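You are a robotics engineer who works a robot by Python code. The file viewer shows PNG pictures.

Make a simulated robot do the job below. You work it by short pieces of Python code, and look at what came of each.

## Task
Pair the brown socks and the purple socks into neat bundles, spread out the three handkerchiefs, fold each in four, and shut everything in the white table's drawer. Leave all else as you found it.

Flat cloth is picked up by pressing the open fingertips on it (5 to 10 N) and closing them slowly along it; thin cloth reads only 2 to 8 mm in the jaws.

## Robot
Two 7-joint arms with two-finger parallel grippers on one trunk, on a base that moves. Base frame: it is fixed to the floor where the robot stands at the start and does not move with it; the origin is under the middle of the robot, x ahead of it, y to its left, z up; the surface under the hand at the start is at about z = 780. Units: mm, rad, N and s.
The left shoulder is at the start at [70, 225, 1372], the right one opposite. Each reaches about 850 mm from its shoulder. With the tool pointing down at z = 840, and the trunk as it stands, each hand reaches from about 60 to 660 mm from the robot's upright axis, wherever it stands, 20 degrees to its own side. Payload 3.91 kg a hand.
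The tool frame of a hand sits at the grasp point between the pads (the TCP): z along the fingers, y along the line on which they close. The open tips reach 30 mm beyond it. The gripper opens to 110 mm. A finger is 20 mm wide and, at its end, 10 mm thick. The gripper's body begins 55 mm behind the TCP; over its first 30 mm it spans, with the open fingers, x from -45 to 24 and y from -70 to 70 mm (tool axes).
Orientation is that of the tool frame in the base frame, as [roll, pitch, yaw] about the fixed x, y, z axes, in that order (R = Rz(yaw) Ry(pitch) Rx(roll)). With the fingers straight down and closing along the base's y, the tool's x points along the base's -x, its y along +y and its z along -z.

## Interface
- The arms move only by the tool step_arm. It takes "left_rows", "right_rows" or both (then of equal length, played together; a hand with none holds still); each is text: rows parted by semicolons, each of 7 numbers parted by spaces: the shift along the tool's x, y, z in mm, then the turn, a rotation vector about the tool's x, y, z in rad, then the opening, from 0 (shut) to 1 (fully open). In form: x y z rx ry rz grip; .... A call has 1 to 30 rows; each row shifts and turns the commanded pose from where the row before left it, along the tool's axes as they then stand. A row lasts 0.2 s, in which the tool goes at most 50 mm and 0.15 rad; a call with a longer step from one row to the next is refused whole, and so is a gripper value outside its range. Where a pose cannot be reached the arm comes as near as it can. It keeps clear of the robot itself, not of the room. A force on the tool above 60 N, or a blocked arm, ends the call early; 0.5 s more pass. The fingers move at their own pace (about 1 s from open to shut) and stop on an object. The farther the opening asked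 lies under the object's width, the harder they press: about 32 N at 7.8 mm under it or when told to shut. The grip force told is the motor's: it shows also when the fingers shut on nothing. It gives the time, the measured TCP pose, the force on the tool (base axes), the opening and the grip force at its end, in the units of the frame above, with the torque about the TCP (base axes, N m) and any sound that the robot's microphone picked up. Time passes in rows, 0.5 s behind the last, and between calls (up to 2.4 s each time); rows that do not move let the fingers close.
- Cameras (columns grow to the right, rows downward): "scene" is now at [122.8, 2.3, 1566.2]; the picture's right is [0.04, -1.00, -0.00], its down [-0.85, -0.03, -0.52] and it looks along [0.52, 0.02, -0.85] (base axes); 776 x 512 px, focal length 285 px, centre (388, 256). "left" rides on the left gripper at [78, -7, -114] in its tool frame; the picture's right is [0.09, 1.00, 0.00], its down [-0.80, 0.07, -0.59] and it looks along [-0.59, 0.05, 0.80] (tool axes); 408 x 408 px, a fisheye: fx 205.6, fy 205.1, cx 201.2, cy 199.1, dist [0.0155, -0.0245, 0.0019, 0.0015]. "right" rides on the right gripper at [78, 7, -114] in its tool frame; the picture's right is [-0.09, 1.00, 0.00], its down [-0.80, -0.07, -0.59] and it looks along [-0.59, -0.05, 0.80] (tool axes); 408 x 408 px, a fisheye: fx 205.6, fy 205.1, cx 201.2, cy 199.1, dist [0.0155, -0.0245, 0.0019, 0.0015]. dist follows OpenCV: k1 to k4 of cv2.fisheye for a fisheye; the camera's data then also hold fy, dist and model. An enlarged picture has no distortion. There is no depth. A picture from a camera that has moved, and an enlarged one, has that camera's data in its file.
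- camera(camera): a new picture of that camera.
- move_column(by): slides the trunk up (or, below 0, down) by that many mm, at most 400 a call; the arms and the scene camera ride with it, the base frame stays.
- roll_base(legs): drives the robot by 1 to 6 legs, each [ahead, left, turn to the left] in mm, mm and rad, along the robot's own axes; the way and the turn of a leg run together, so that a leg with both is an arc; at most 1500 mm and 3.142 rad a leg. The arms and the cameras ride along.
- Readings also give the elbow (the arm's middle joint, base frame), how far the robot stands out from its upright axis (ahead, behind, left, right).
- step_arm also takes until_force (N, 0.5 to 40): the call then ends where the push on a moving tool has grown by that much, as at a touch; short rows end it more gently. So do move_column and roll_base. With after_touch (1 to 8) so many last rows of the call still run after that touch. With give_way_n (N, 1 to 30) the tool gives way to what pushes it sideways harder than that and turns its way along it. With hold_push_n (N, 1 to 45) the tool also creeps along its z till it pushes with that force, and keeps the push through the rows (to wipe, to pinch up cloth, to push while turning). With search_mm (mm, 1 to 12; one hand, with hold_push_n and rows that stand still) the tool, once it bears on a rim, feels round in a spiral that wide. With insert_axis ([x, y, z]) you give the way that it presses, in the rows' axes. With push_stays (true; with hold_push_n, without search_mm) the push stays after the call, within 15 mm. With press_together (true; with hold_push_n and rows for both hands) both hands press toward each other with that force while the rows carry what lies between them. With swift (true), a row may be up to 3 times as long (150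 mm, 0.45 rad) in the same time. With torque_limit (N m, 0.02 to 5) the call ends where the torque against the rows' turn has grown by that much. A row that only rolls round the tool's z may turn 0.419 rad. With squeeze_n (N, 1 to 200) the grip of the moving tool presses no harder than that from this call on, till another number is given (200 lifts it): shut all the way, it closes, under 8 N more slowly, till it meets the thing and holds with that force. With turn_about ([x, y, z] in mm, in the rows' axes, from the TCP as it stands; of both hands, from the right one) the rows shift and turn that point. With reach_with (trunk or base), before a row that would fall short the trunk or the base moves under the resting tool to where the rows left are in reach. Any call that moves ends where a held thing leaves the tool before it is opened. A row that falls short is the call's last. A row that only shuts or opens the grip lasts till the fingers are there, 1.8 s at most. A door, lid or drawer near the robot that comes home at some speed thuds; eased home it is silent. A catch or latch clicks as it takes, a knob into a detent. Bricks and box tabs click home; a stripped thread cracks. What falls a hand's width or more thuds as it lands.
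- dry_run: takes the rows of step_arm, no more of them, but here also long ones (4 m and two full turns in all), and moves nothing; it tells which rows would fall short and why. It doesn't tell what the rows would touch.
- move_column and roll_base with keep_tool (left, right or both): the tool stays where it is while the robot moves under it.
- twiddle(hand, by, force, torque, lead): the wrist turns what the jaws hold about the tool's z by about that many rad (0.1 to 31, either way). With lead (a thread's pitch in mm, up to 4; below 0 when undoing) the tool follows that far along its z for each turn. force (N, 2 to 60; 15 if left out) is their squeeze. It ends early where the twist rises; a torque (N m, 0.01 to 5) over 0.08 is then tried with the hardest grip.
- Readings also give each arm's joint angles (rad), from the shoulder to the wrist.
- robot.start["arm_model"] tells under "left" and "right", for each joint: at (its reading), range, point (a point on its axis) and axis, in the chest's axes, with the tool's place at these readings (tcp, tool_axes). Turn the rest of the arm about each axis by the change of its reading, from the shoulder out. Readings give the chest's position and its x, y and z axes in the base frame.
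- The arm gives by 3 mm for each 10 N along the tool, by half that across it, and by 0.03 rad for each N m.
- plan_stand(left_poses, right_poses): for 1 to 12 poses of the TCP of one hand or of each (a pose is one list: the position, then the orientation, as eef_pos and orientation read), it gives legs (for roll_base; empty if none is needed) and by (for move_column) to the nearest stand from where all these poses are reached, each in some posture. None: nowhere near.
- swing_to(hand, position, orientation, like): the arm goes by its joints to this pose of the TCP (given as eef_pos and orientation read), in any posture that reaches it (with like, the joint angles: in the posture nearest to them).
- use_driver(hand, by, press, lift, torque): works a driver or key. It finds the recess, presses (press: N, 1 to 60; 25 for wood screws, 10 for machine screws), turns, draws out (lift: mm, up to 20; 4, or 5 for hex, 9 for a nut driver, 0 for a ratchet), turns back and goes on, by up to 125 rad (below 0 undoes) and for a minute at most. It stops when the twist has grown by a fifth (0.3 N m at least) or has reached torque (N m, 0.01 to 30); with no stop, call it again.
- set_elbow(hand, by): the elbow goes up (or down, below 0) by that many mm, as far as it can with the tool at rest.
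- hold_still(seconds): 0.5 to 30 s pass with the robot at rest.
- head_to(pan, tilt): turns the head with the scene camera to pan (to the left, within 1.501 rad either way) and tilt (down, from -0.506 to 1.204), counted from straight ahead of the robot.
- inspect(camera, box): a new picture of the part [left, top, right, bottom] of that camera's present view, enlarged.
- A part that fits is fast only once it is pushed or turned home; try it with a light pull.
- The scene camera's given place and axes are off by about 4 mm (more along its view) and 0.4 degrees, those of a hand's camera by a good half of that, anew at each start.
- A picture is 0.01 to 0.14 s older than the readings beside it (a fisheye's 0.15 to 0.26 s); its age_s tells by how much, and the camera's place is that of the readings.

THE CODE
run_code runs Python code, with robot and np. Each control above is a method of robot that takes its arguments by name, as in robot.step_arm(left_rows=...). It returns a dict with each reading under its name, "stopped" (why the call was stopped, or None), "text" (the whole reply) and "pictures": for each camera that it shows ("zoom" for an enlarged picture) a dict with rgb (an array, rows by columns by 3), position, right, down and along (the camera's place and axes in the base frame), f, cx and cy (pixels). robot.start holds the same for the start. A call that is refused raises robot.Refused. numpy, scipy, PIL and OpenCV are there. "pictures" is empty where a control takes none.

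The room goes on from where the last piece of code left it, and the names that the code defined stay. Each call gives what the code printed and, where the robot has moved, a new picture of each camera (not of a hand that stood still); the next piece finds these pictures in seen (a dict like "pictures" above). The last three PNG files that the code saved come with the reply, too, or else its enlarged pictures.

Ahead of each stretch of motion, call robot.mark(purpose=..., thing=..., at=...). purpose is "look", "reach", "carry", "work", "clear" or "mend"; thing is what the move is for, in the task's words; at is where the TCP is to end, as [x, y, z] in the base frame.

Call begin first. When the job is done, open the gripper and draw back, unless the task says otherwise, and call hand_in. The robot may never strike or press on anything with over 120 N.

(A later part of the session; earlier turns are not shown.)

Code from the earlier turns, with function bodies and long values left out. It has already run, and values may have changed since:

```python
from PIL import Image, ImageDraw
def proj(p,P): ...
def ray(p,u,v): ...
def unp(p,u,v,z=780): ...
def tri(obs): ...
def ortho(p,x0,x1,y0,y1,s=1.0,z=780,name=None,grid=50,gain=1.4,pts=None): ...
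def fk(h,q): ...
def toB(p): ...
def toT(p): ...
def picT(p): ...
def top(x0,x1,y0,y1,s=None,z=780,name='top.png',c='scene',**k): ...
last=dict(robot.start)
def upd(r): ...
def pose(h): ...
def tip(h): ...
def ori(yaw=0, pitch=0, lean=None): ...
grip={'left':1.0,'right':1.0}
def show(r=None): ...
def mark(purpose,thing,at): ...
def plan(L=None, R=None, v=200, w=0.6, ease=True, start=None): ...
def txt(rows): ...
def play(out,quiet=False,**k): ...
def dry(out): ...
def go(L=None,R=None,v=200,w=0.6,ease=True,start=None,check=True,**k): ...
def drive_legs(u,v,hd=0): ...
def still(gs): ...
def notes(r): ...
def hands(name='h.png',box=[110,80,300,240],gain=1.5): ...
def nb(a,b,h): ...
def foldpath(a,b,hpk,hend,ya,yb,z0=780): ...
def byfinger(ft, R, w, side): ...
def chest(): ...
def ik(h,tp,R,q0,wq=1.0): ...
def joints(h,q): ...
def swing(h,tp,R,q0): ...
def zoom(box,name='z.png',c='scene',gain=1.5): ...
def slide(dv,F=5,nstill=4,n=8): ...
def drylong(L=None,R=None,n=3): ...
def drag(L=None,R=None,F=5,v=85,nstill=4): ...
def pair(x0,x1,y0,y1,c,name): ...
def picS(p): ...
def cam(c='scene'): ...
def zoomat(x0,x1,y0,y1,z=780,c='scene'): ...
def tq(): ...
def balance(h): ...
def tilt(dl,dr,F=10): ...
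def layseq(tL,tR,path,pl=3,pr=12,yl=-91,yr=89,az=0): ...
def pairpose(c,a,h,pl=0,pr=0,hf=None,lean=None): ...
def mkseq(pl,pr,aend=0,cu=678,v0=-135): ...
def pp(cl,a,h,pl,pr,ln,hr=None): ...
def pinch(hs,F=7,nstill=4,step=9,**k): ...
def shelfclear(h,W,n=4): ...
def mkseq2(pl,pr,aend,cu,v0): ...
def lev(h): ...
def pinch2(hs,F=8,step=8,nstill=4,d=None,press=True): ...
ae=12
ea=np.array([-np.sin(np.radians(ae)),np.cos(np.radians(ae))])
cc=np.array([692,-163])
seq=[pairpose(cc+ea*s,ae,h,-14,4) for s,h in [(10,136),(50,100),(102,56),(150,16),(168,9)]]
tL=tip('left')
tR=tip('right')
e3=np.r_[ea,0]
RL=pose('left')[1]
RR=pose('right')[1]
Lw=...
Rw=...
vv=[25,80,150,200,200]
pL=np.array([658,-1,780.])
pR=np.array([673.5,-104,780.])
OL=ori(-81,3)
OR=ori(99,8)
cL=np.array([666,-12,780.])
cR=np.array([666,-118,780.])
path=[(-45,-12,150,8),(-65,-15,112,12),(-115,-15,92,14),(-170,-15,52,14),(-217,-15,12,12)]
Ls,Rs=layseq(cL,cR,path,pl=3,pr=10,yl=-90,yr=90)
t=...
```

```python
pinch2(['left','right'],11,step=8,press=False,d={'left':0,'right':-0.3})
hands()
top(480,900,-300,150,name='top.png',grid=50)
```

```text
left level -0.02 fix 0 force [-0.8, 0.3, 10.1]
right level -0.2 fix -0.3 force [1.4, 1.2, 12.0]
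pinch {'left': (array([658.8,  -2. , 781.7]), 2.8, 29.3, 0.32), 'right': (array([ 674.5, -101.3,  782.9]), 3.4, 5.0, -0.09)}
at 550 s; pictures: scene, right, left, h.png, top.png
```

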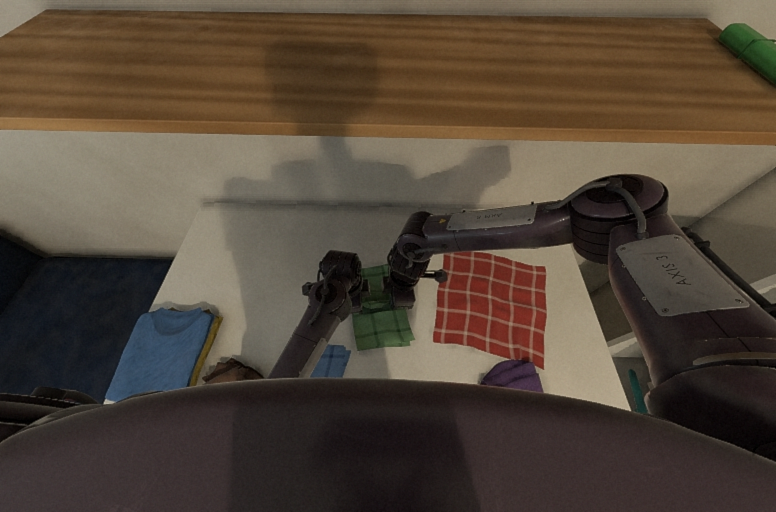

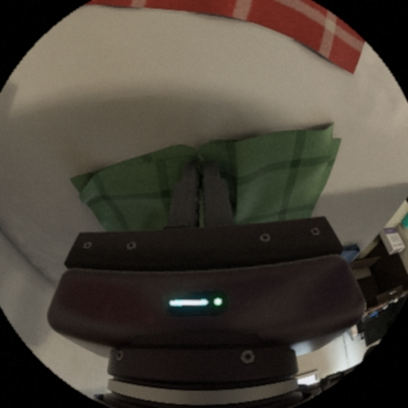

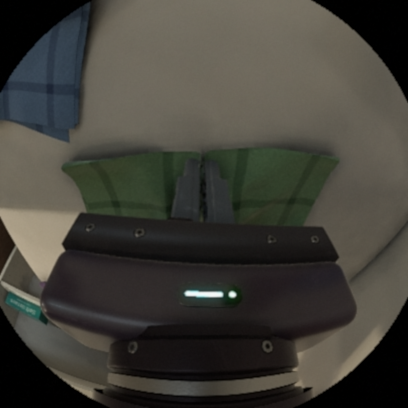

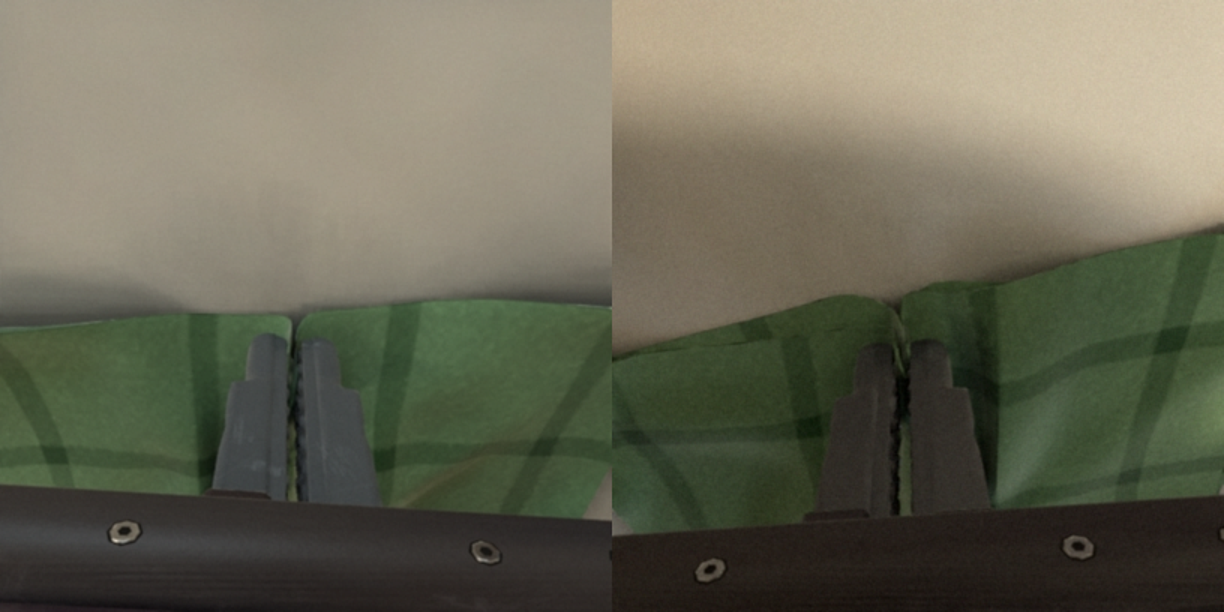

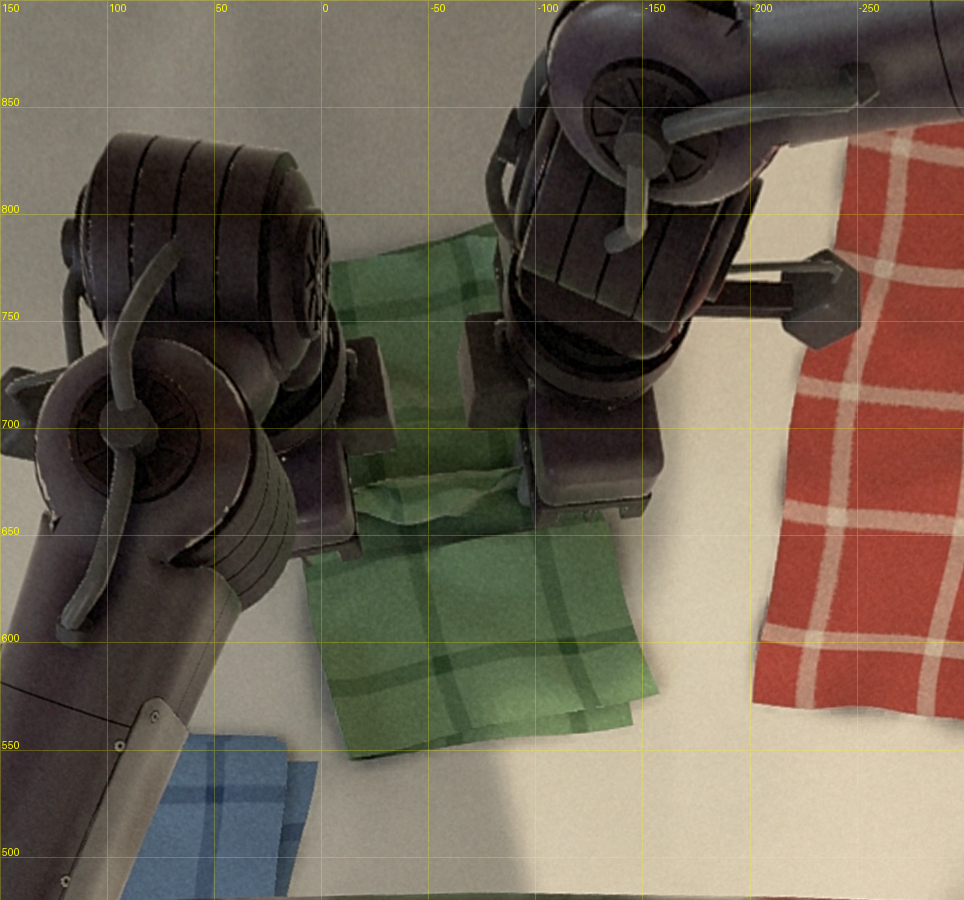

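```python
r=upd(robot.step_arm(right_rows=still([0,0]),squeeze_n=25));notes(r)
print(last['right_grip_width'],last['right_finger_force'],last['left_grip_width'],last['left_finger_force'])
```

```text
2.8 32.3 2.8 29.7
at 550 s; pictures: scene
```

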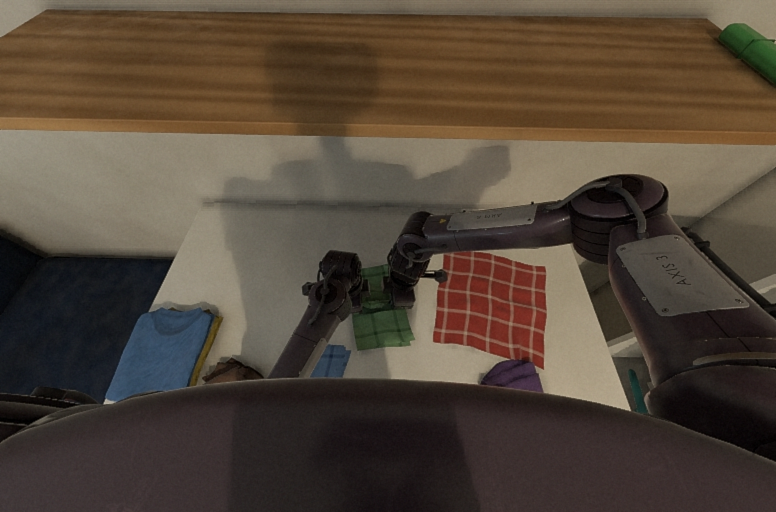

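```python
mark('work','green handkerchief',(620,-20,930))
go([(tip('left')+[-3,1,45],ori(-82,3,lean=(2,0)))],[(tip('right')+[-4,-2,44],ori(98,8,lean=(2,0)))],v=70)
print(tip('left'),tip('right'),last['left_grip_width'],last['right_grip_width'])
hands(box=[100,70,310,250])
```

```text
[655.3  -0.8 822.8] [ 670.5 -103.1  822.6] 2.8 2.8
at 552 s; pictures: scene, right, left, h.png
```

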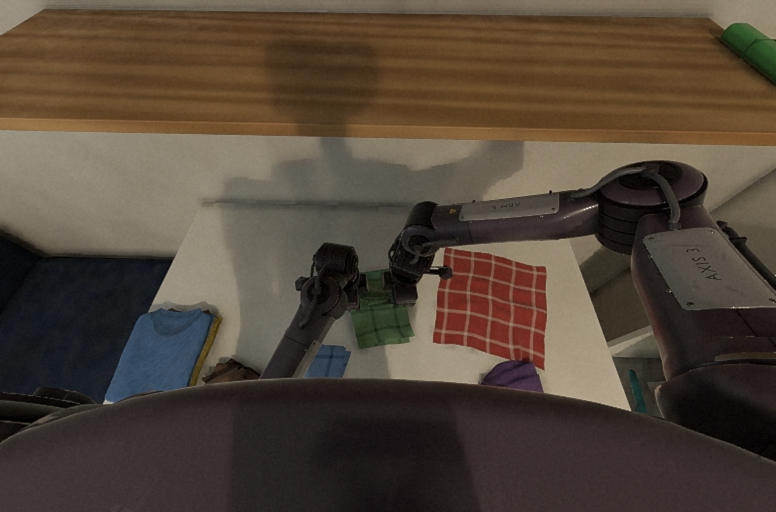

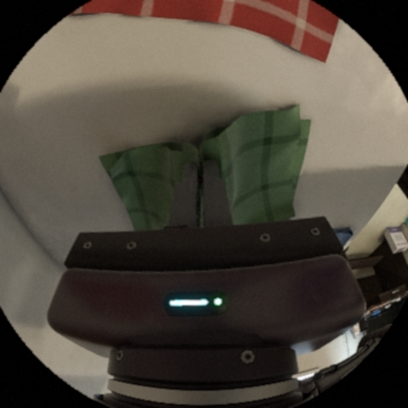

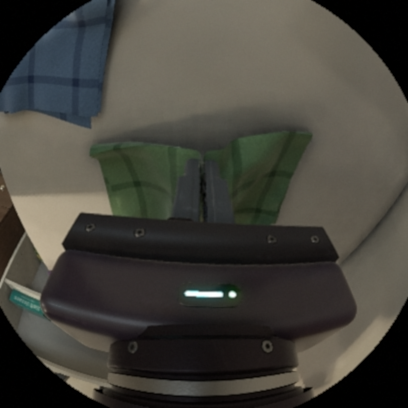

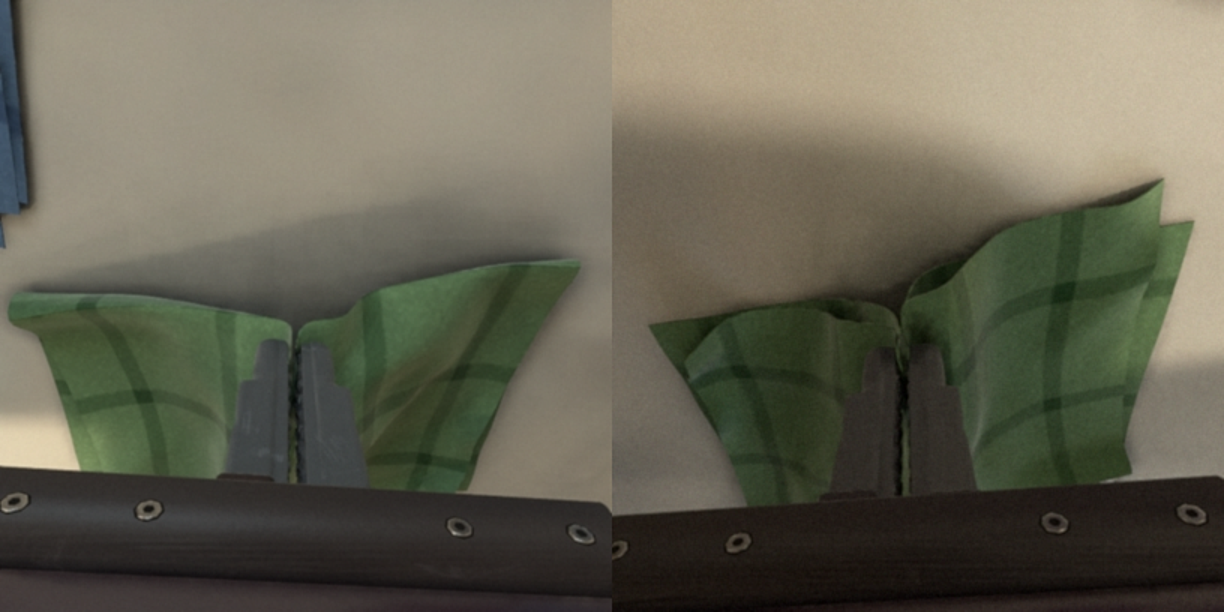

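```python
cL=np.array([660,-28,780.]);cR=np.array([660,-133,780.])
ok=False
for le in (26,22,18,14):
    path=[(-20,0,142,6),(-35,0,112,12),(-75,0,84,18),(-125,0,46,le),(-168,0,13,le)]
    Ls,Rs=layseq(cL,cR,path,pl=3,pr=9,yl=-90,yr=90)
    Lx=Ls+[(Ls[-1][0]+[-45,0,0],Ls[-1][1])];Rx=Rs+[(Rs[-1][0]+[-45,0,0],Rs[-1][1])]
    t=dry(plan(Lx,Rx,v=130))
    if 'every row' in t: ok=True;break
print(le);shelfclear('right',Rs[:2])
if ok:
    go(Ls[:1],Rs[:1],v=120)
    print(tip('left'),tip('right'),last['left_grip_width'],last['right_grip_width'])
    hands(box=[100,60,310,250])
```

```text
dry(15): every row is in reach
26
   right elbow [ 597. -451. 1301.] elbow-shelf 91 forearm-shelf 82 err 0.0
   right elbow [ 597. -447. 1282.] elbow-shelf 103 forearm-shelf 92 err 0.0
[639.4 -28.9 921. ] [ 639.4 -133.2  922.2] 2.8 2.8
at 554 s; pictures: scene, right, left, h.png
```

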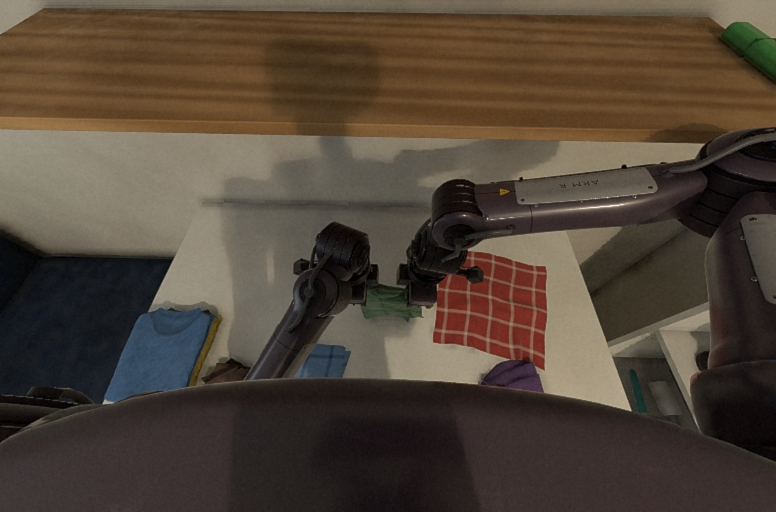

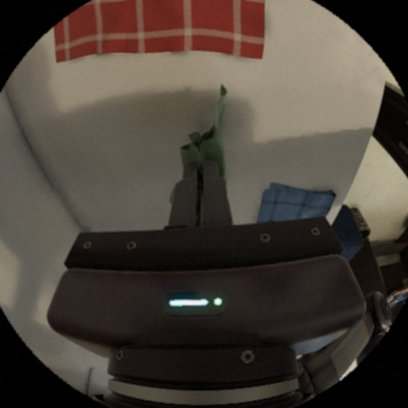

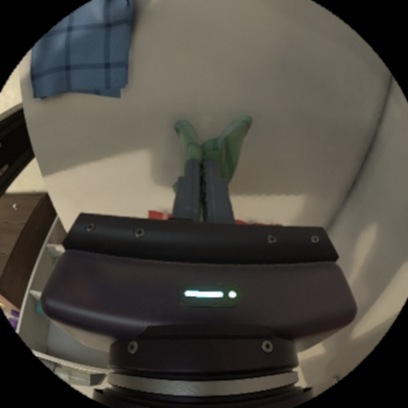

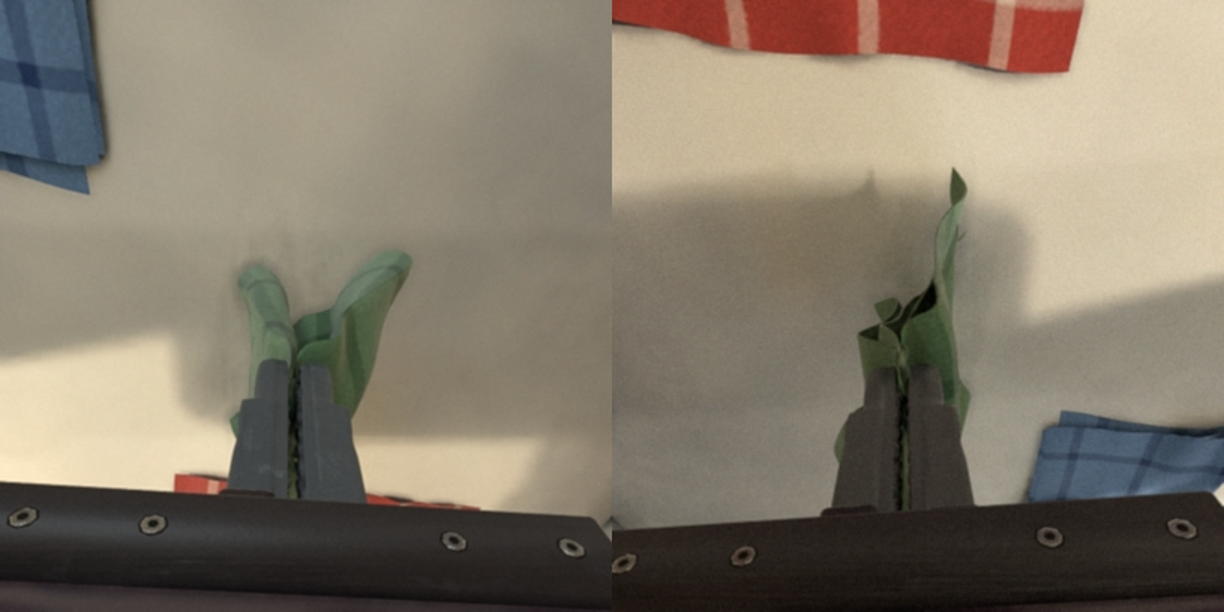

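```python
ok=False
for le in (26,22,18,14):
    path=[(-40,0,116,11),(-88,0,95,18),(-140,0,54,le),(-184,0,13,le)]
    Ls,Rs=layseq(cL,cR,path,pl=3,pr=9,yl=-90,yr=90)
    Lx=Ls+[(Ls[-1][0]+[-45,0,0],Ls[-1][1])];Rx=Rs+[(Rs[-1][0]+[-45,0,0],Rs[-1][1])]
    t=dry(plan(Lx,Rx,v=130))
    if 'every row' in t: ok=True;break
print(le)
if ok:
    mark('work','green handkerchief',Ls[-1][0])
    go(Ls,Rs,v=125)
    print(tip('left'),tip('right'),last['left_grip_width'],last['right_grip_width'])
    hands(box=[60,70,350,260]);top(440,760,-260,100,name='top.png',grid=50)
```

```text
dry(11): every row is in reach
26
[476.3 -27.2 793.3] [ 476.2 -132.1  792.4] 2.8 2.8
at 557 s; pictures: scene, right, left, h.png, top.png
```

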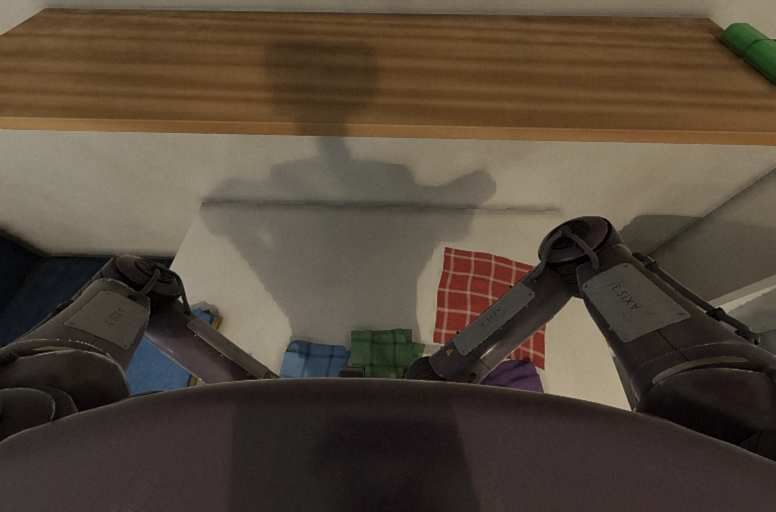

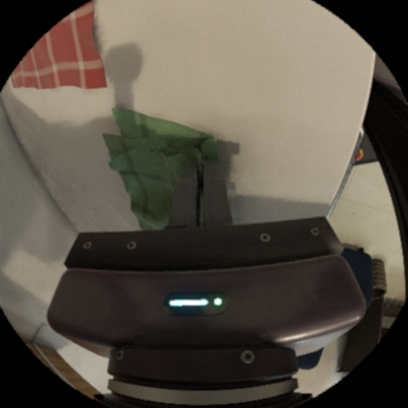

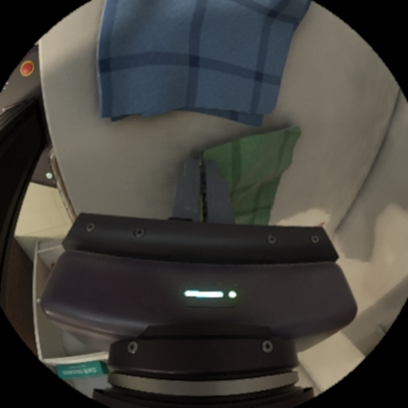

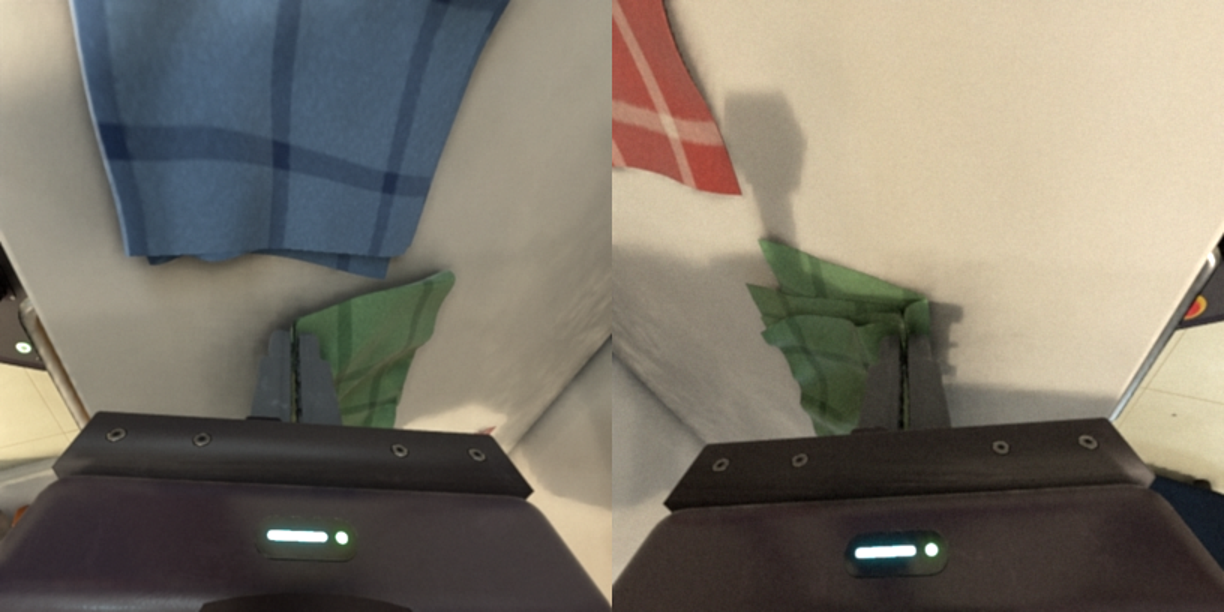

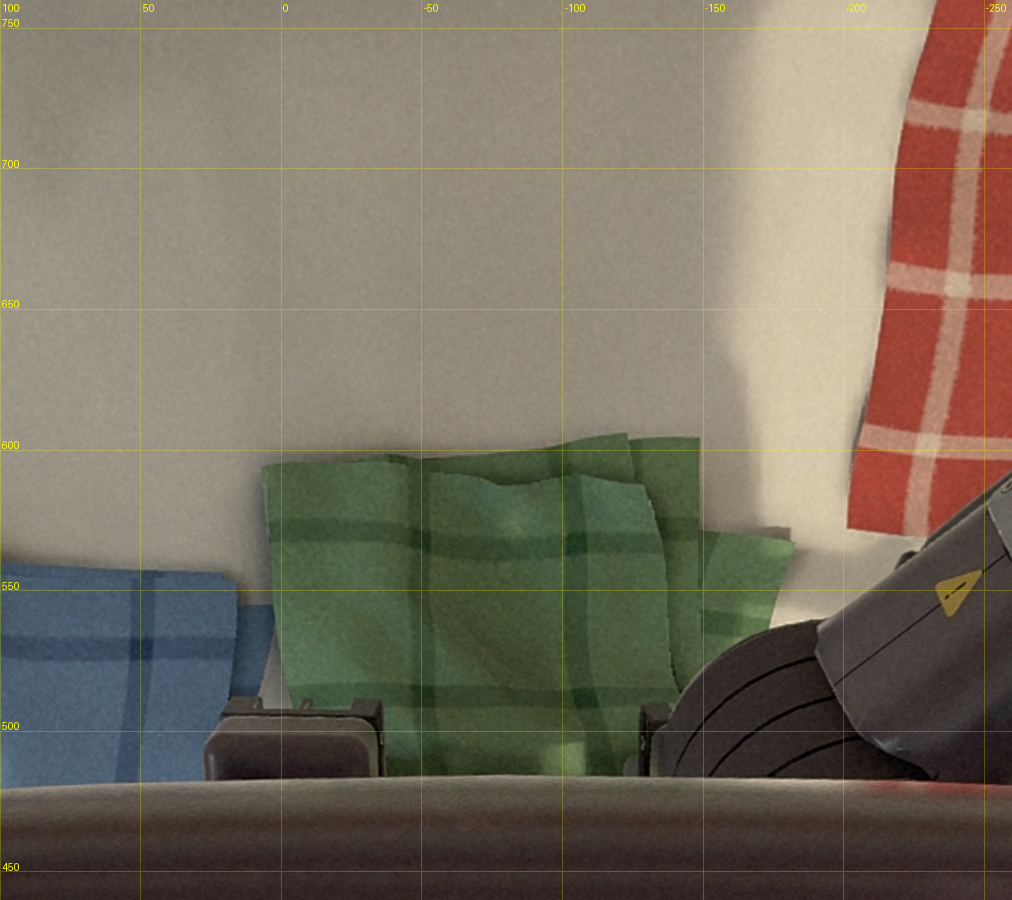

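```python
tL=tip('left');tR=tip('right')
RL=ori(-90,3,lean=(24,0));RR=ori(90,9,lean=(24,0))
drylong([(tL+[-25,-20,0],RL),(tL+[-65,-20,0],RL)],[(tR+[-28,-22,0],RR),(tR+[-68,-22,0],RR)])
go([(tL+[-22,-20,2],RL)],[(tR+[-26,-22,2],RR)],v=45)
print(tip('left'),tip('right'))
hands(box=[60,70,350,260]);top(440,760,-260,100,name='top.png',grid=50)
```

```text
drylong: every row is in reach
[454.2 -47.6 795.4] [ 450.7 -153.7  794.2]
at 559 s; pictures: scene, right, left, h.png, top.png
```

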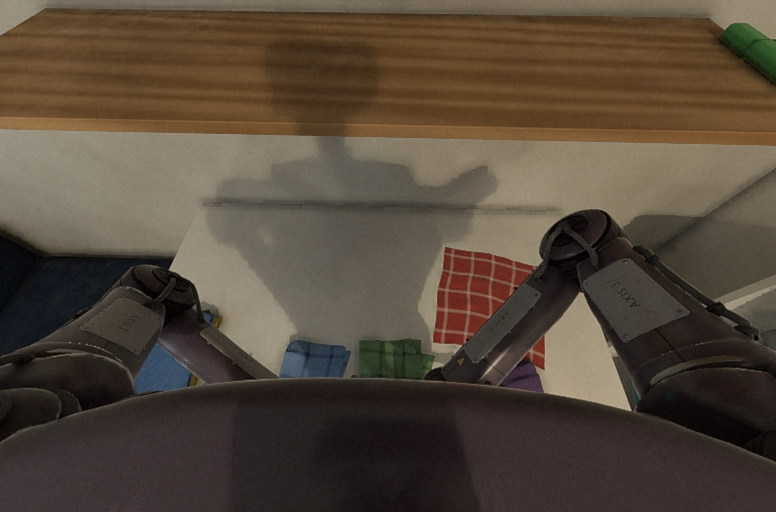

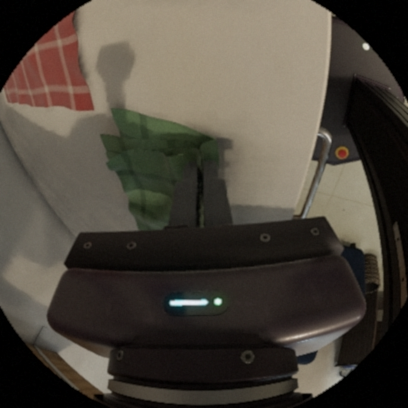

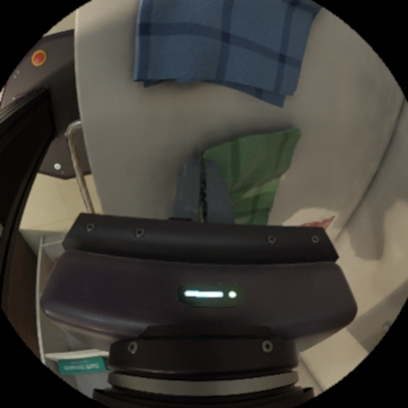

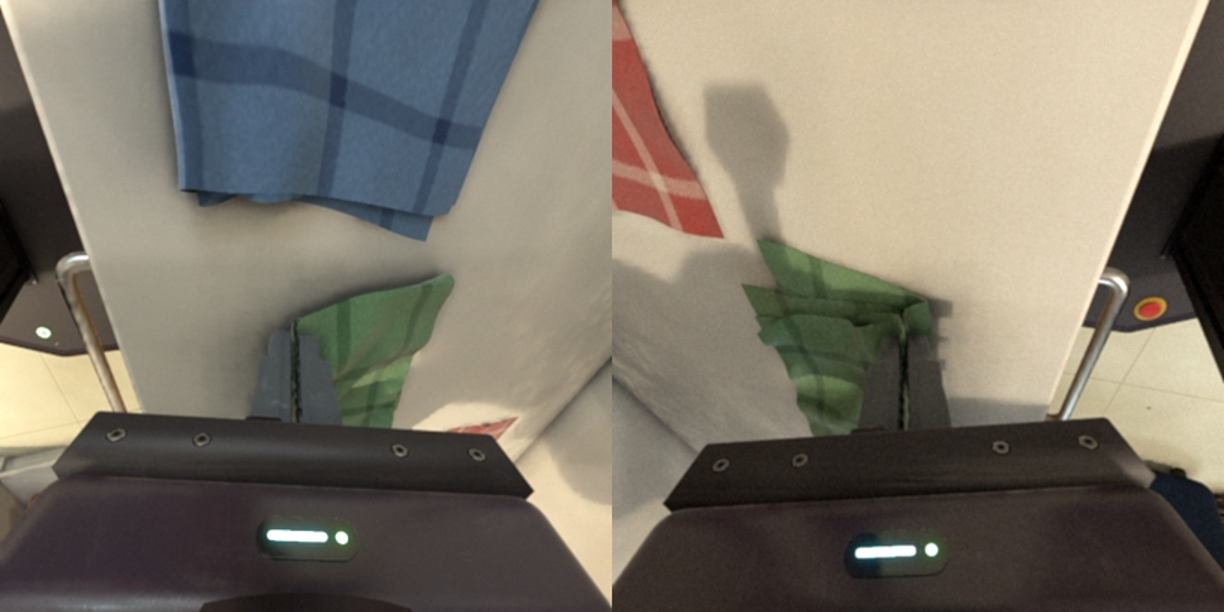

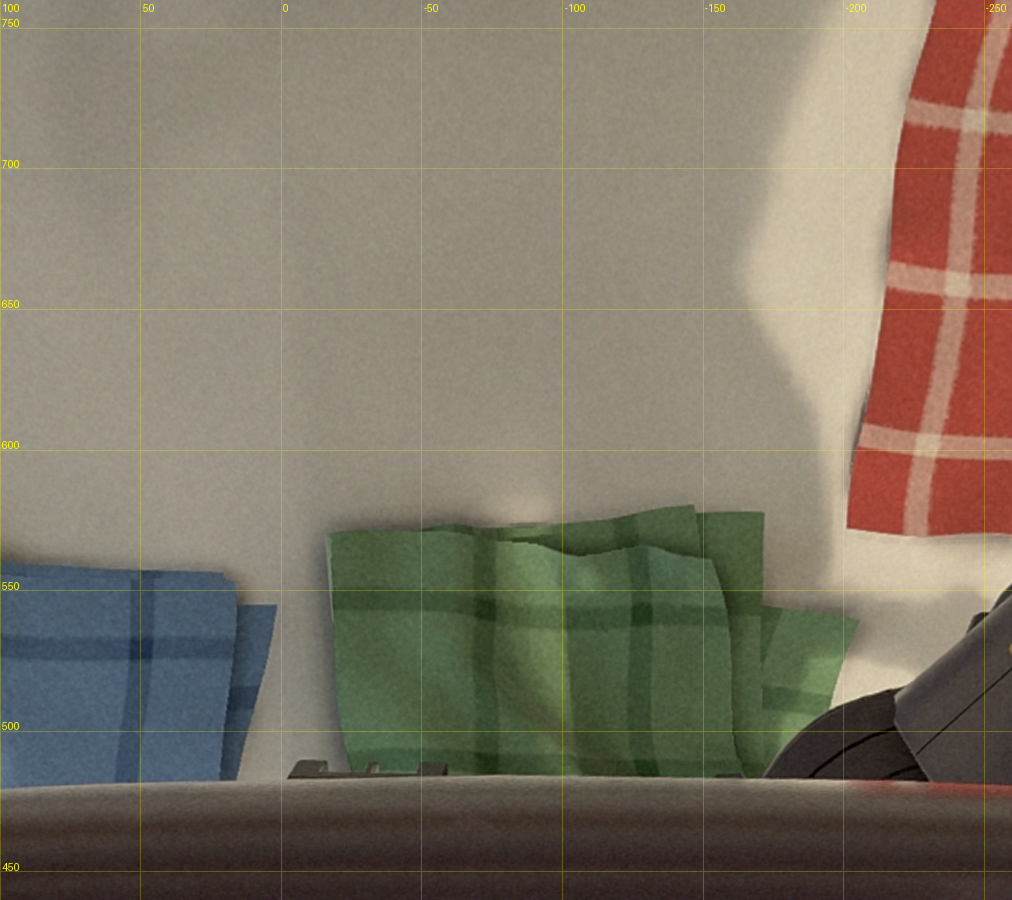

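```python
tL=tip('left');tR=tip('right')
Lw=[(tL+[-10,0,0],RL,26),(tL+[-42,0,0],RL,28),(tL+[-50,15,40],ori(-90,3,lean=(18,0)),28),((480,60,880),ori(-90,0,lean=(10,0)),20)]
Rw=[(tR+[-10,0,0],RR,26),(tR+[-42,0,0],RR,28),(tR+[-48,-15,40],ori(90,9,lean=(18,0)),28),((490,-235,865),ori(90,6,lean=(8,0)),20)]
vv=[25,80,130,180]
t=dry(plan(Lw,Rw,v=vv))
if 'every row' in t:
    mark('clear','green handkerchief',Lw[-1][0])
    go(Lw,Rw,v=vv,squeeze_n=200)
    p=cam('right');ortho(p,380,620,-260,20,4,783,'r.png',grid=20)
    p=cam('left');ortho(p,380,620,-260,20,4,783,'l.png',grid=20)
    top(440,760,-260,100,name='top.png',grid=50)
```

```text
dry(11): every row is in reach
at 566 s; pictures: scene, right, left, r.png, l.png, top.png
```

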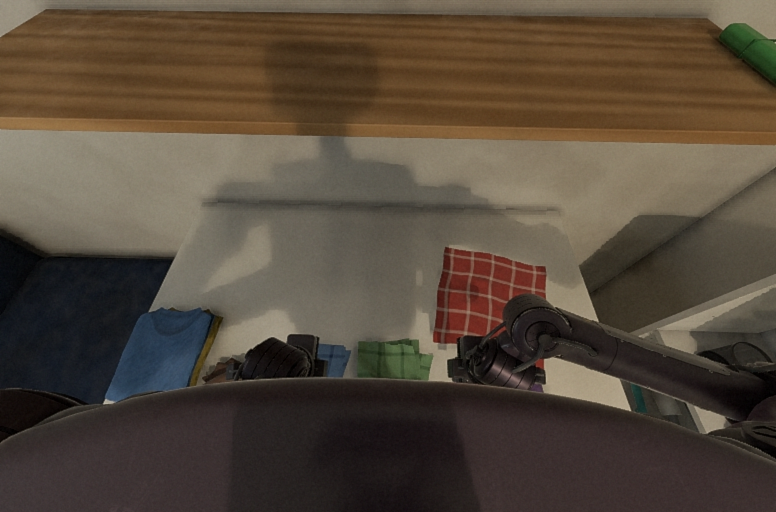

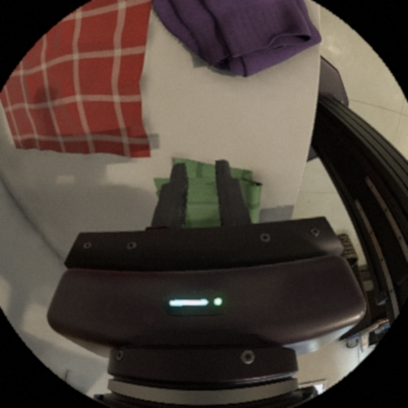

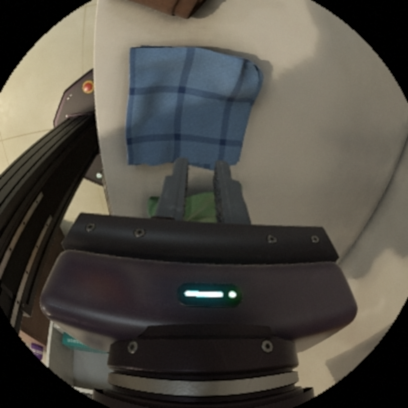

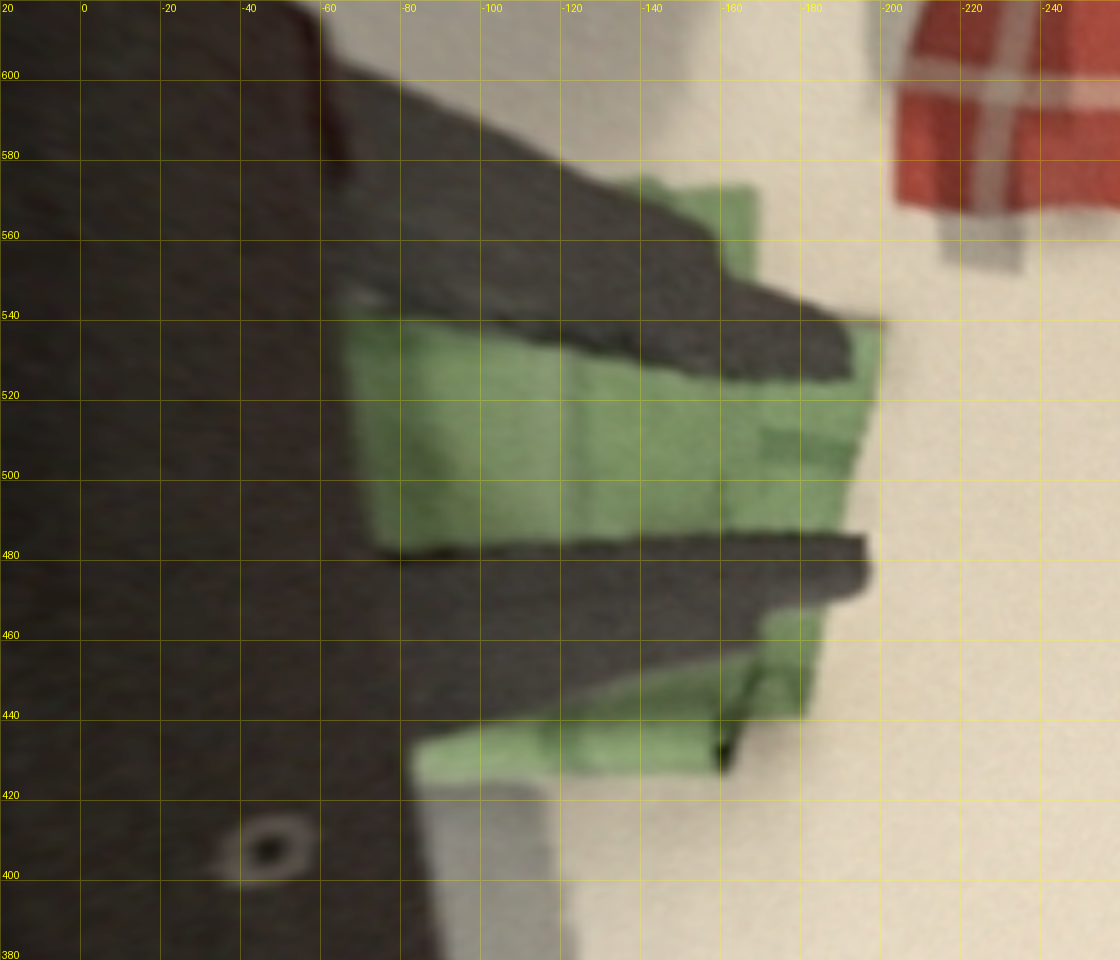

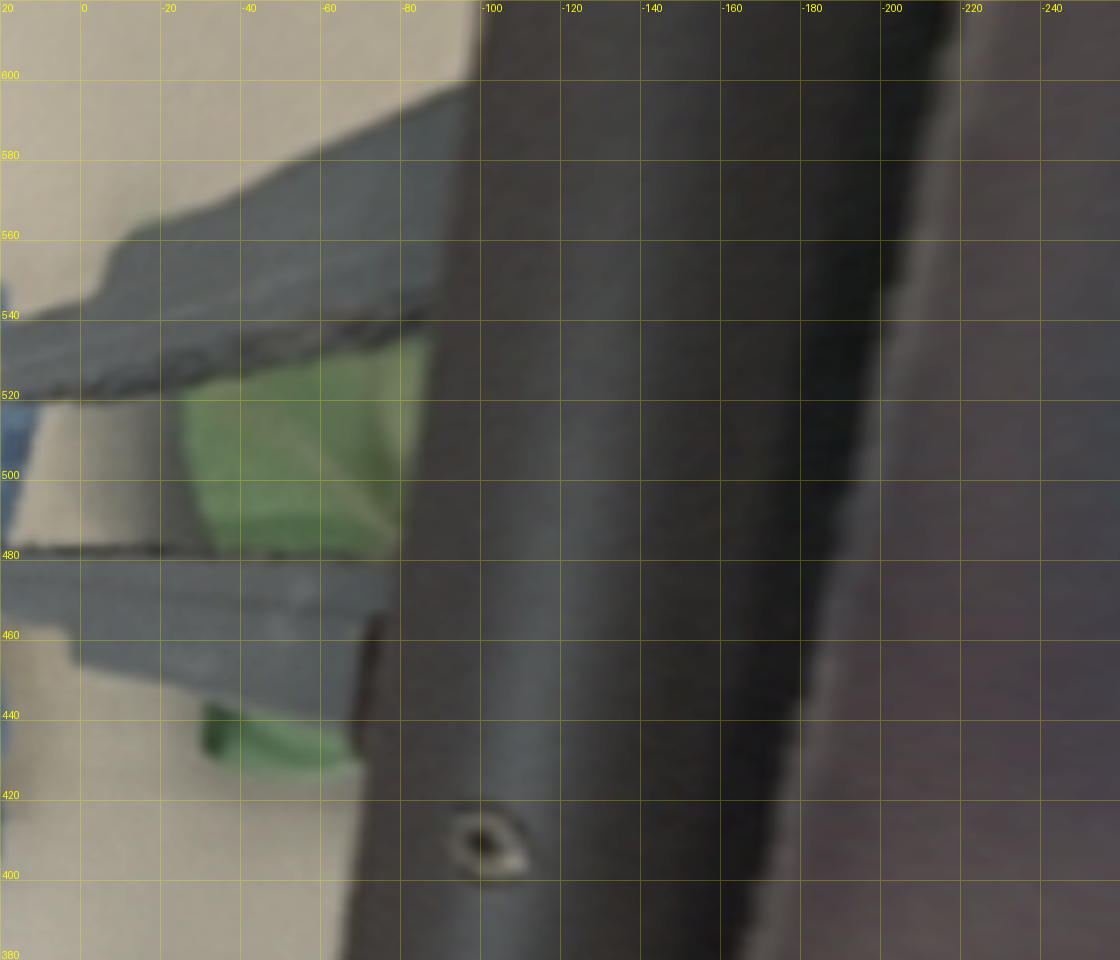

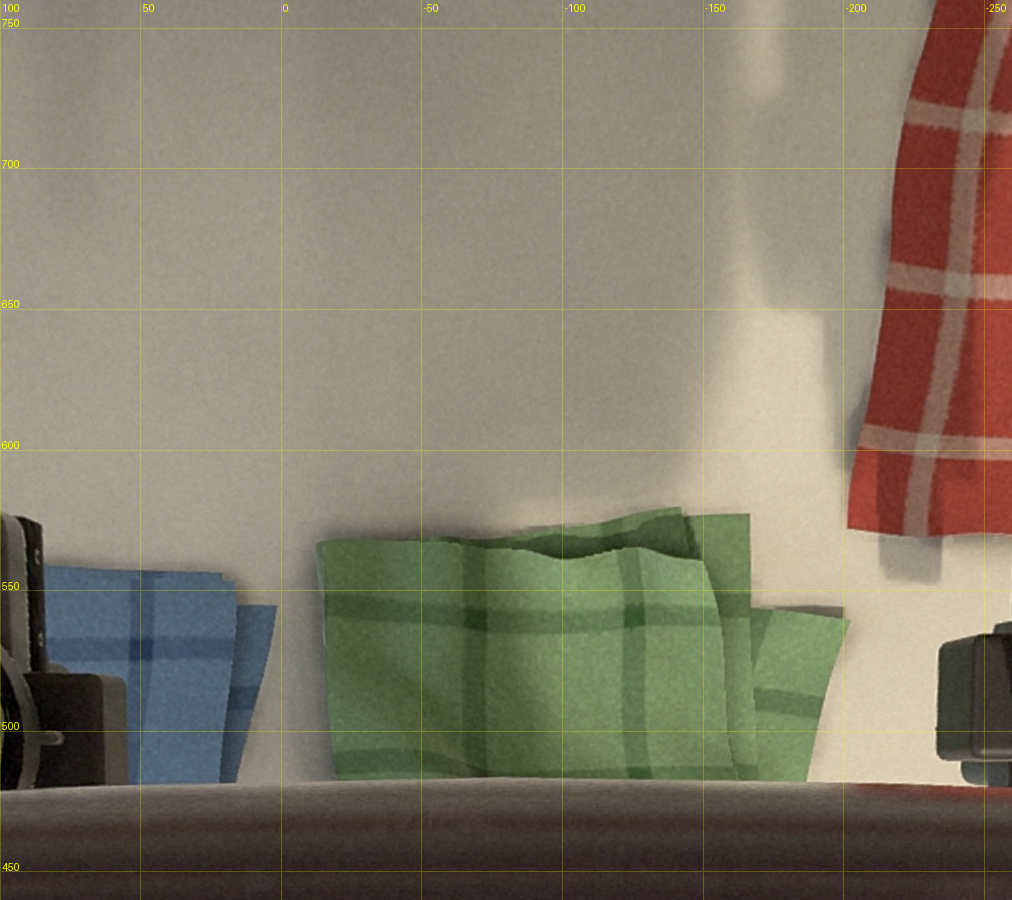

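```python
zoom([205,150,285,230],'z2.png','right',gain=1.7)
Image.open('z2.png').resize((900,900),Image.LANCZOS).save('z2.png')
```

```text
at 566 s; pictures: z2.png
```

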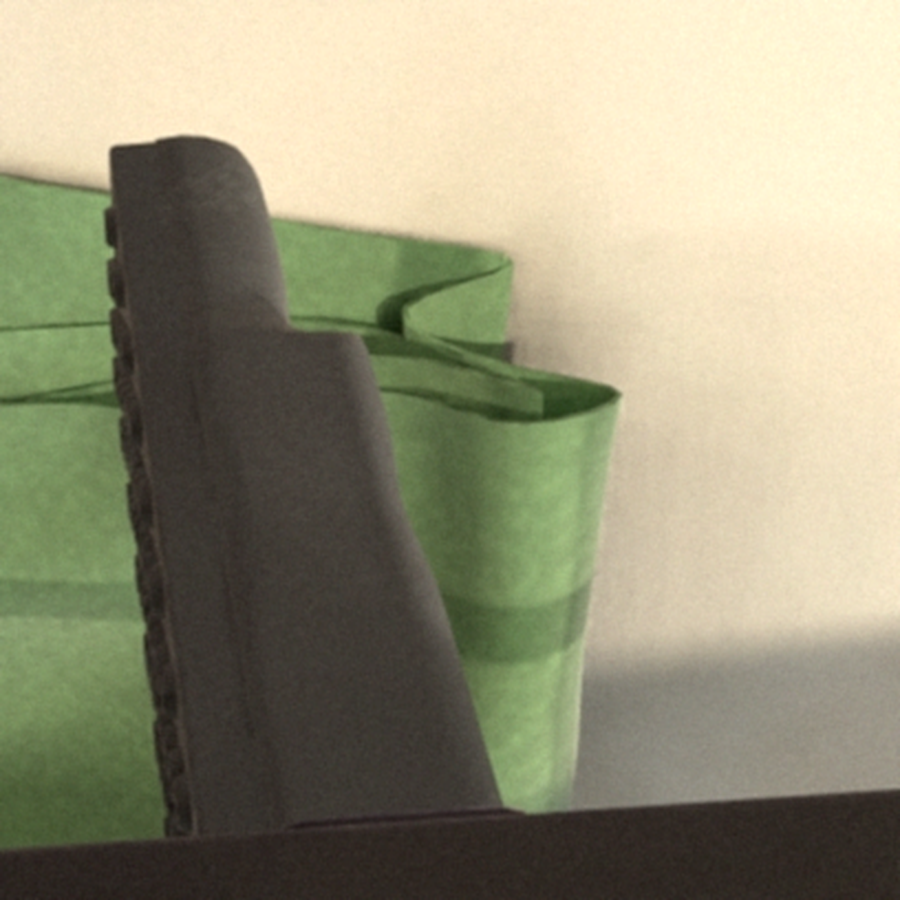

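```python
OL=ori(-90,33,lean=(8,0));OR=ori(90,15)
Lw=[((455,-50,850),ori(-90,20,lean=(8,0)),0),((434,-128,812),OL,0),((432,-136,790),OL,0)]
Rw=[((510,-205,835),ori(90,11,lean=(3,0)),0),((524,-183,803),OR,0),((526,-180,785),OR,0)]
dry(plan(Lw,Rw,v=[170,150,60]))
drylong(Lw+[Lw[-1]],Rw+[((556,-166,783),OR)])
```

```text
dry(10): every row is in reach
drylong: every row is in reach
at 566 s; pictures: scene
```

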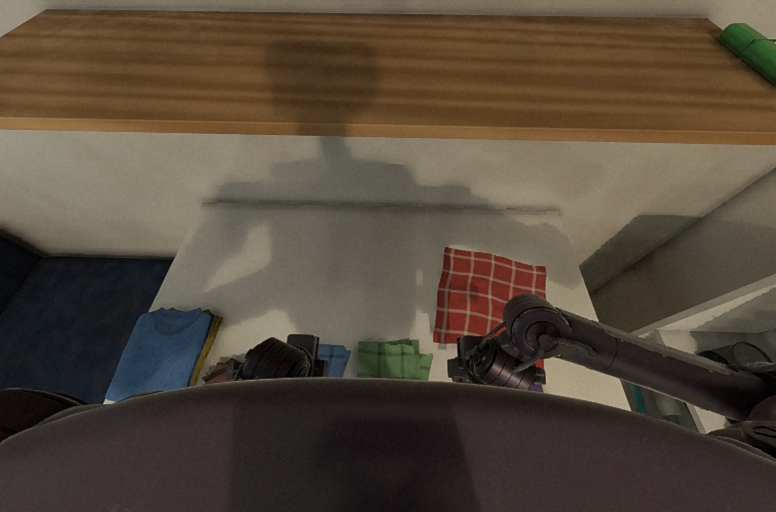

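```python
print(tip('left'),tip('right'),grip)
mark('mend','green handkerchief',(526,-180,783))
go(Lw,Rw,v=[170,150,60])
upd(robot.step_arm(left_rows=still([0]*5),right_rows=still([0]*5),hold_push_n=6))
print(tip('left'),tip('right'),last['left_contact_force'],last['right_contact_force'])
hands(box=[90,80,330,250])
```

```text
[480.   61.4 880.3] [ 489.3 -236.2  864.3] {'left': 0.18181818181818182, 'right': 0.18181818181818182}
[ 434.3 -140.8  787.2] [ 525.8 -179.   783.6] [-0.5, 1.8, 5.8] [0.2, -0.8, 6.2]
at 571 s; pictures: scene, right, left, h.png
```

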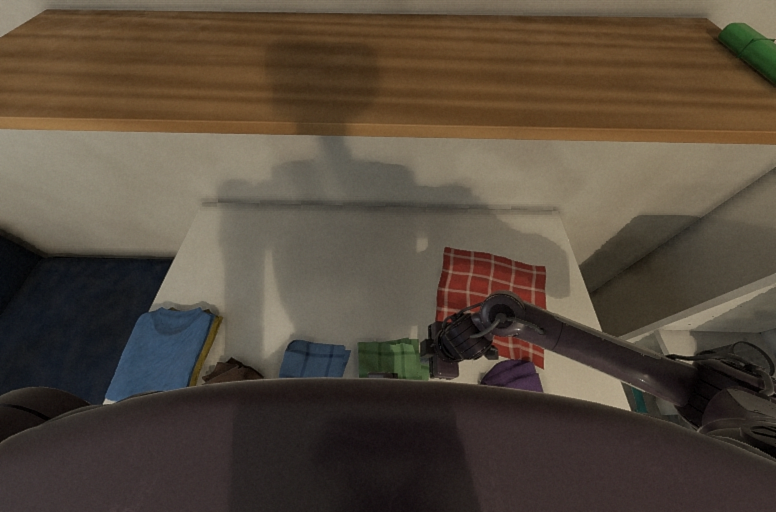

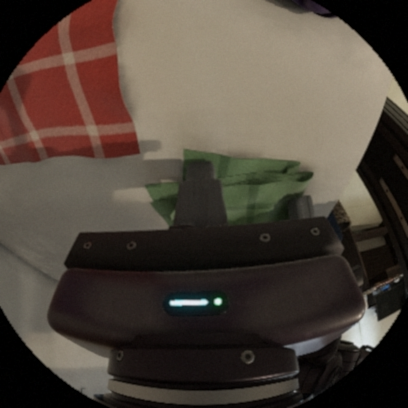

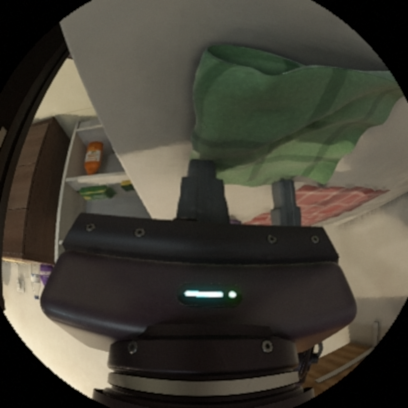

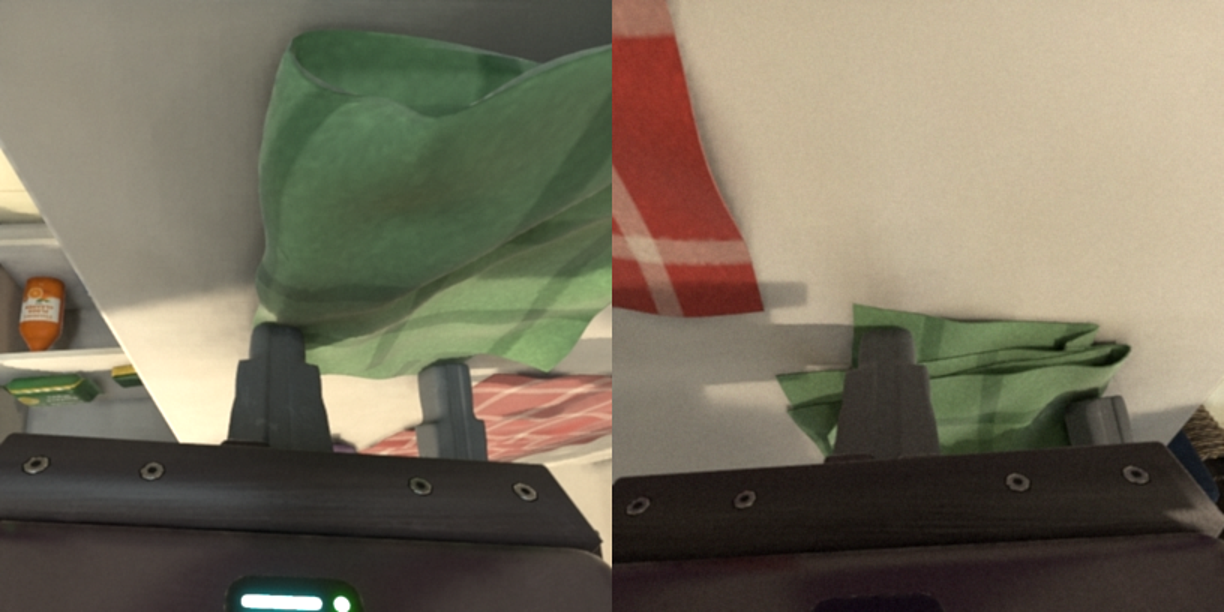

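```python
mark('mend','green handkerchief',(555,-166,783))
out=plan(R=[((555,-166,tip('right')[2]),None,0)],v=35)
rr=[np.r_[np.zeros(6),0]]+out['right']
r=upd(robot.step_arm(right_rows=txt(rr),left_rows=still([0]*len(rr)),hold_push_n=6));notes(r)
print(tip('left'),tip('right'),last['left_contact_force'],last['right_contact_force'])
hands(box=[90,80,350,250])
top(440,660,-260,40,name='top.png',grid=25)
```

```text
[ 434.8 -141.4  787.1] [ 554.  -166.4  783.7] [-0.4, 2.4, 6.7] [-0.3, 1.0, 2.5]
at 572 s; pictures: scene, right, h.png, top.png
```

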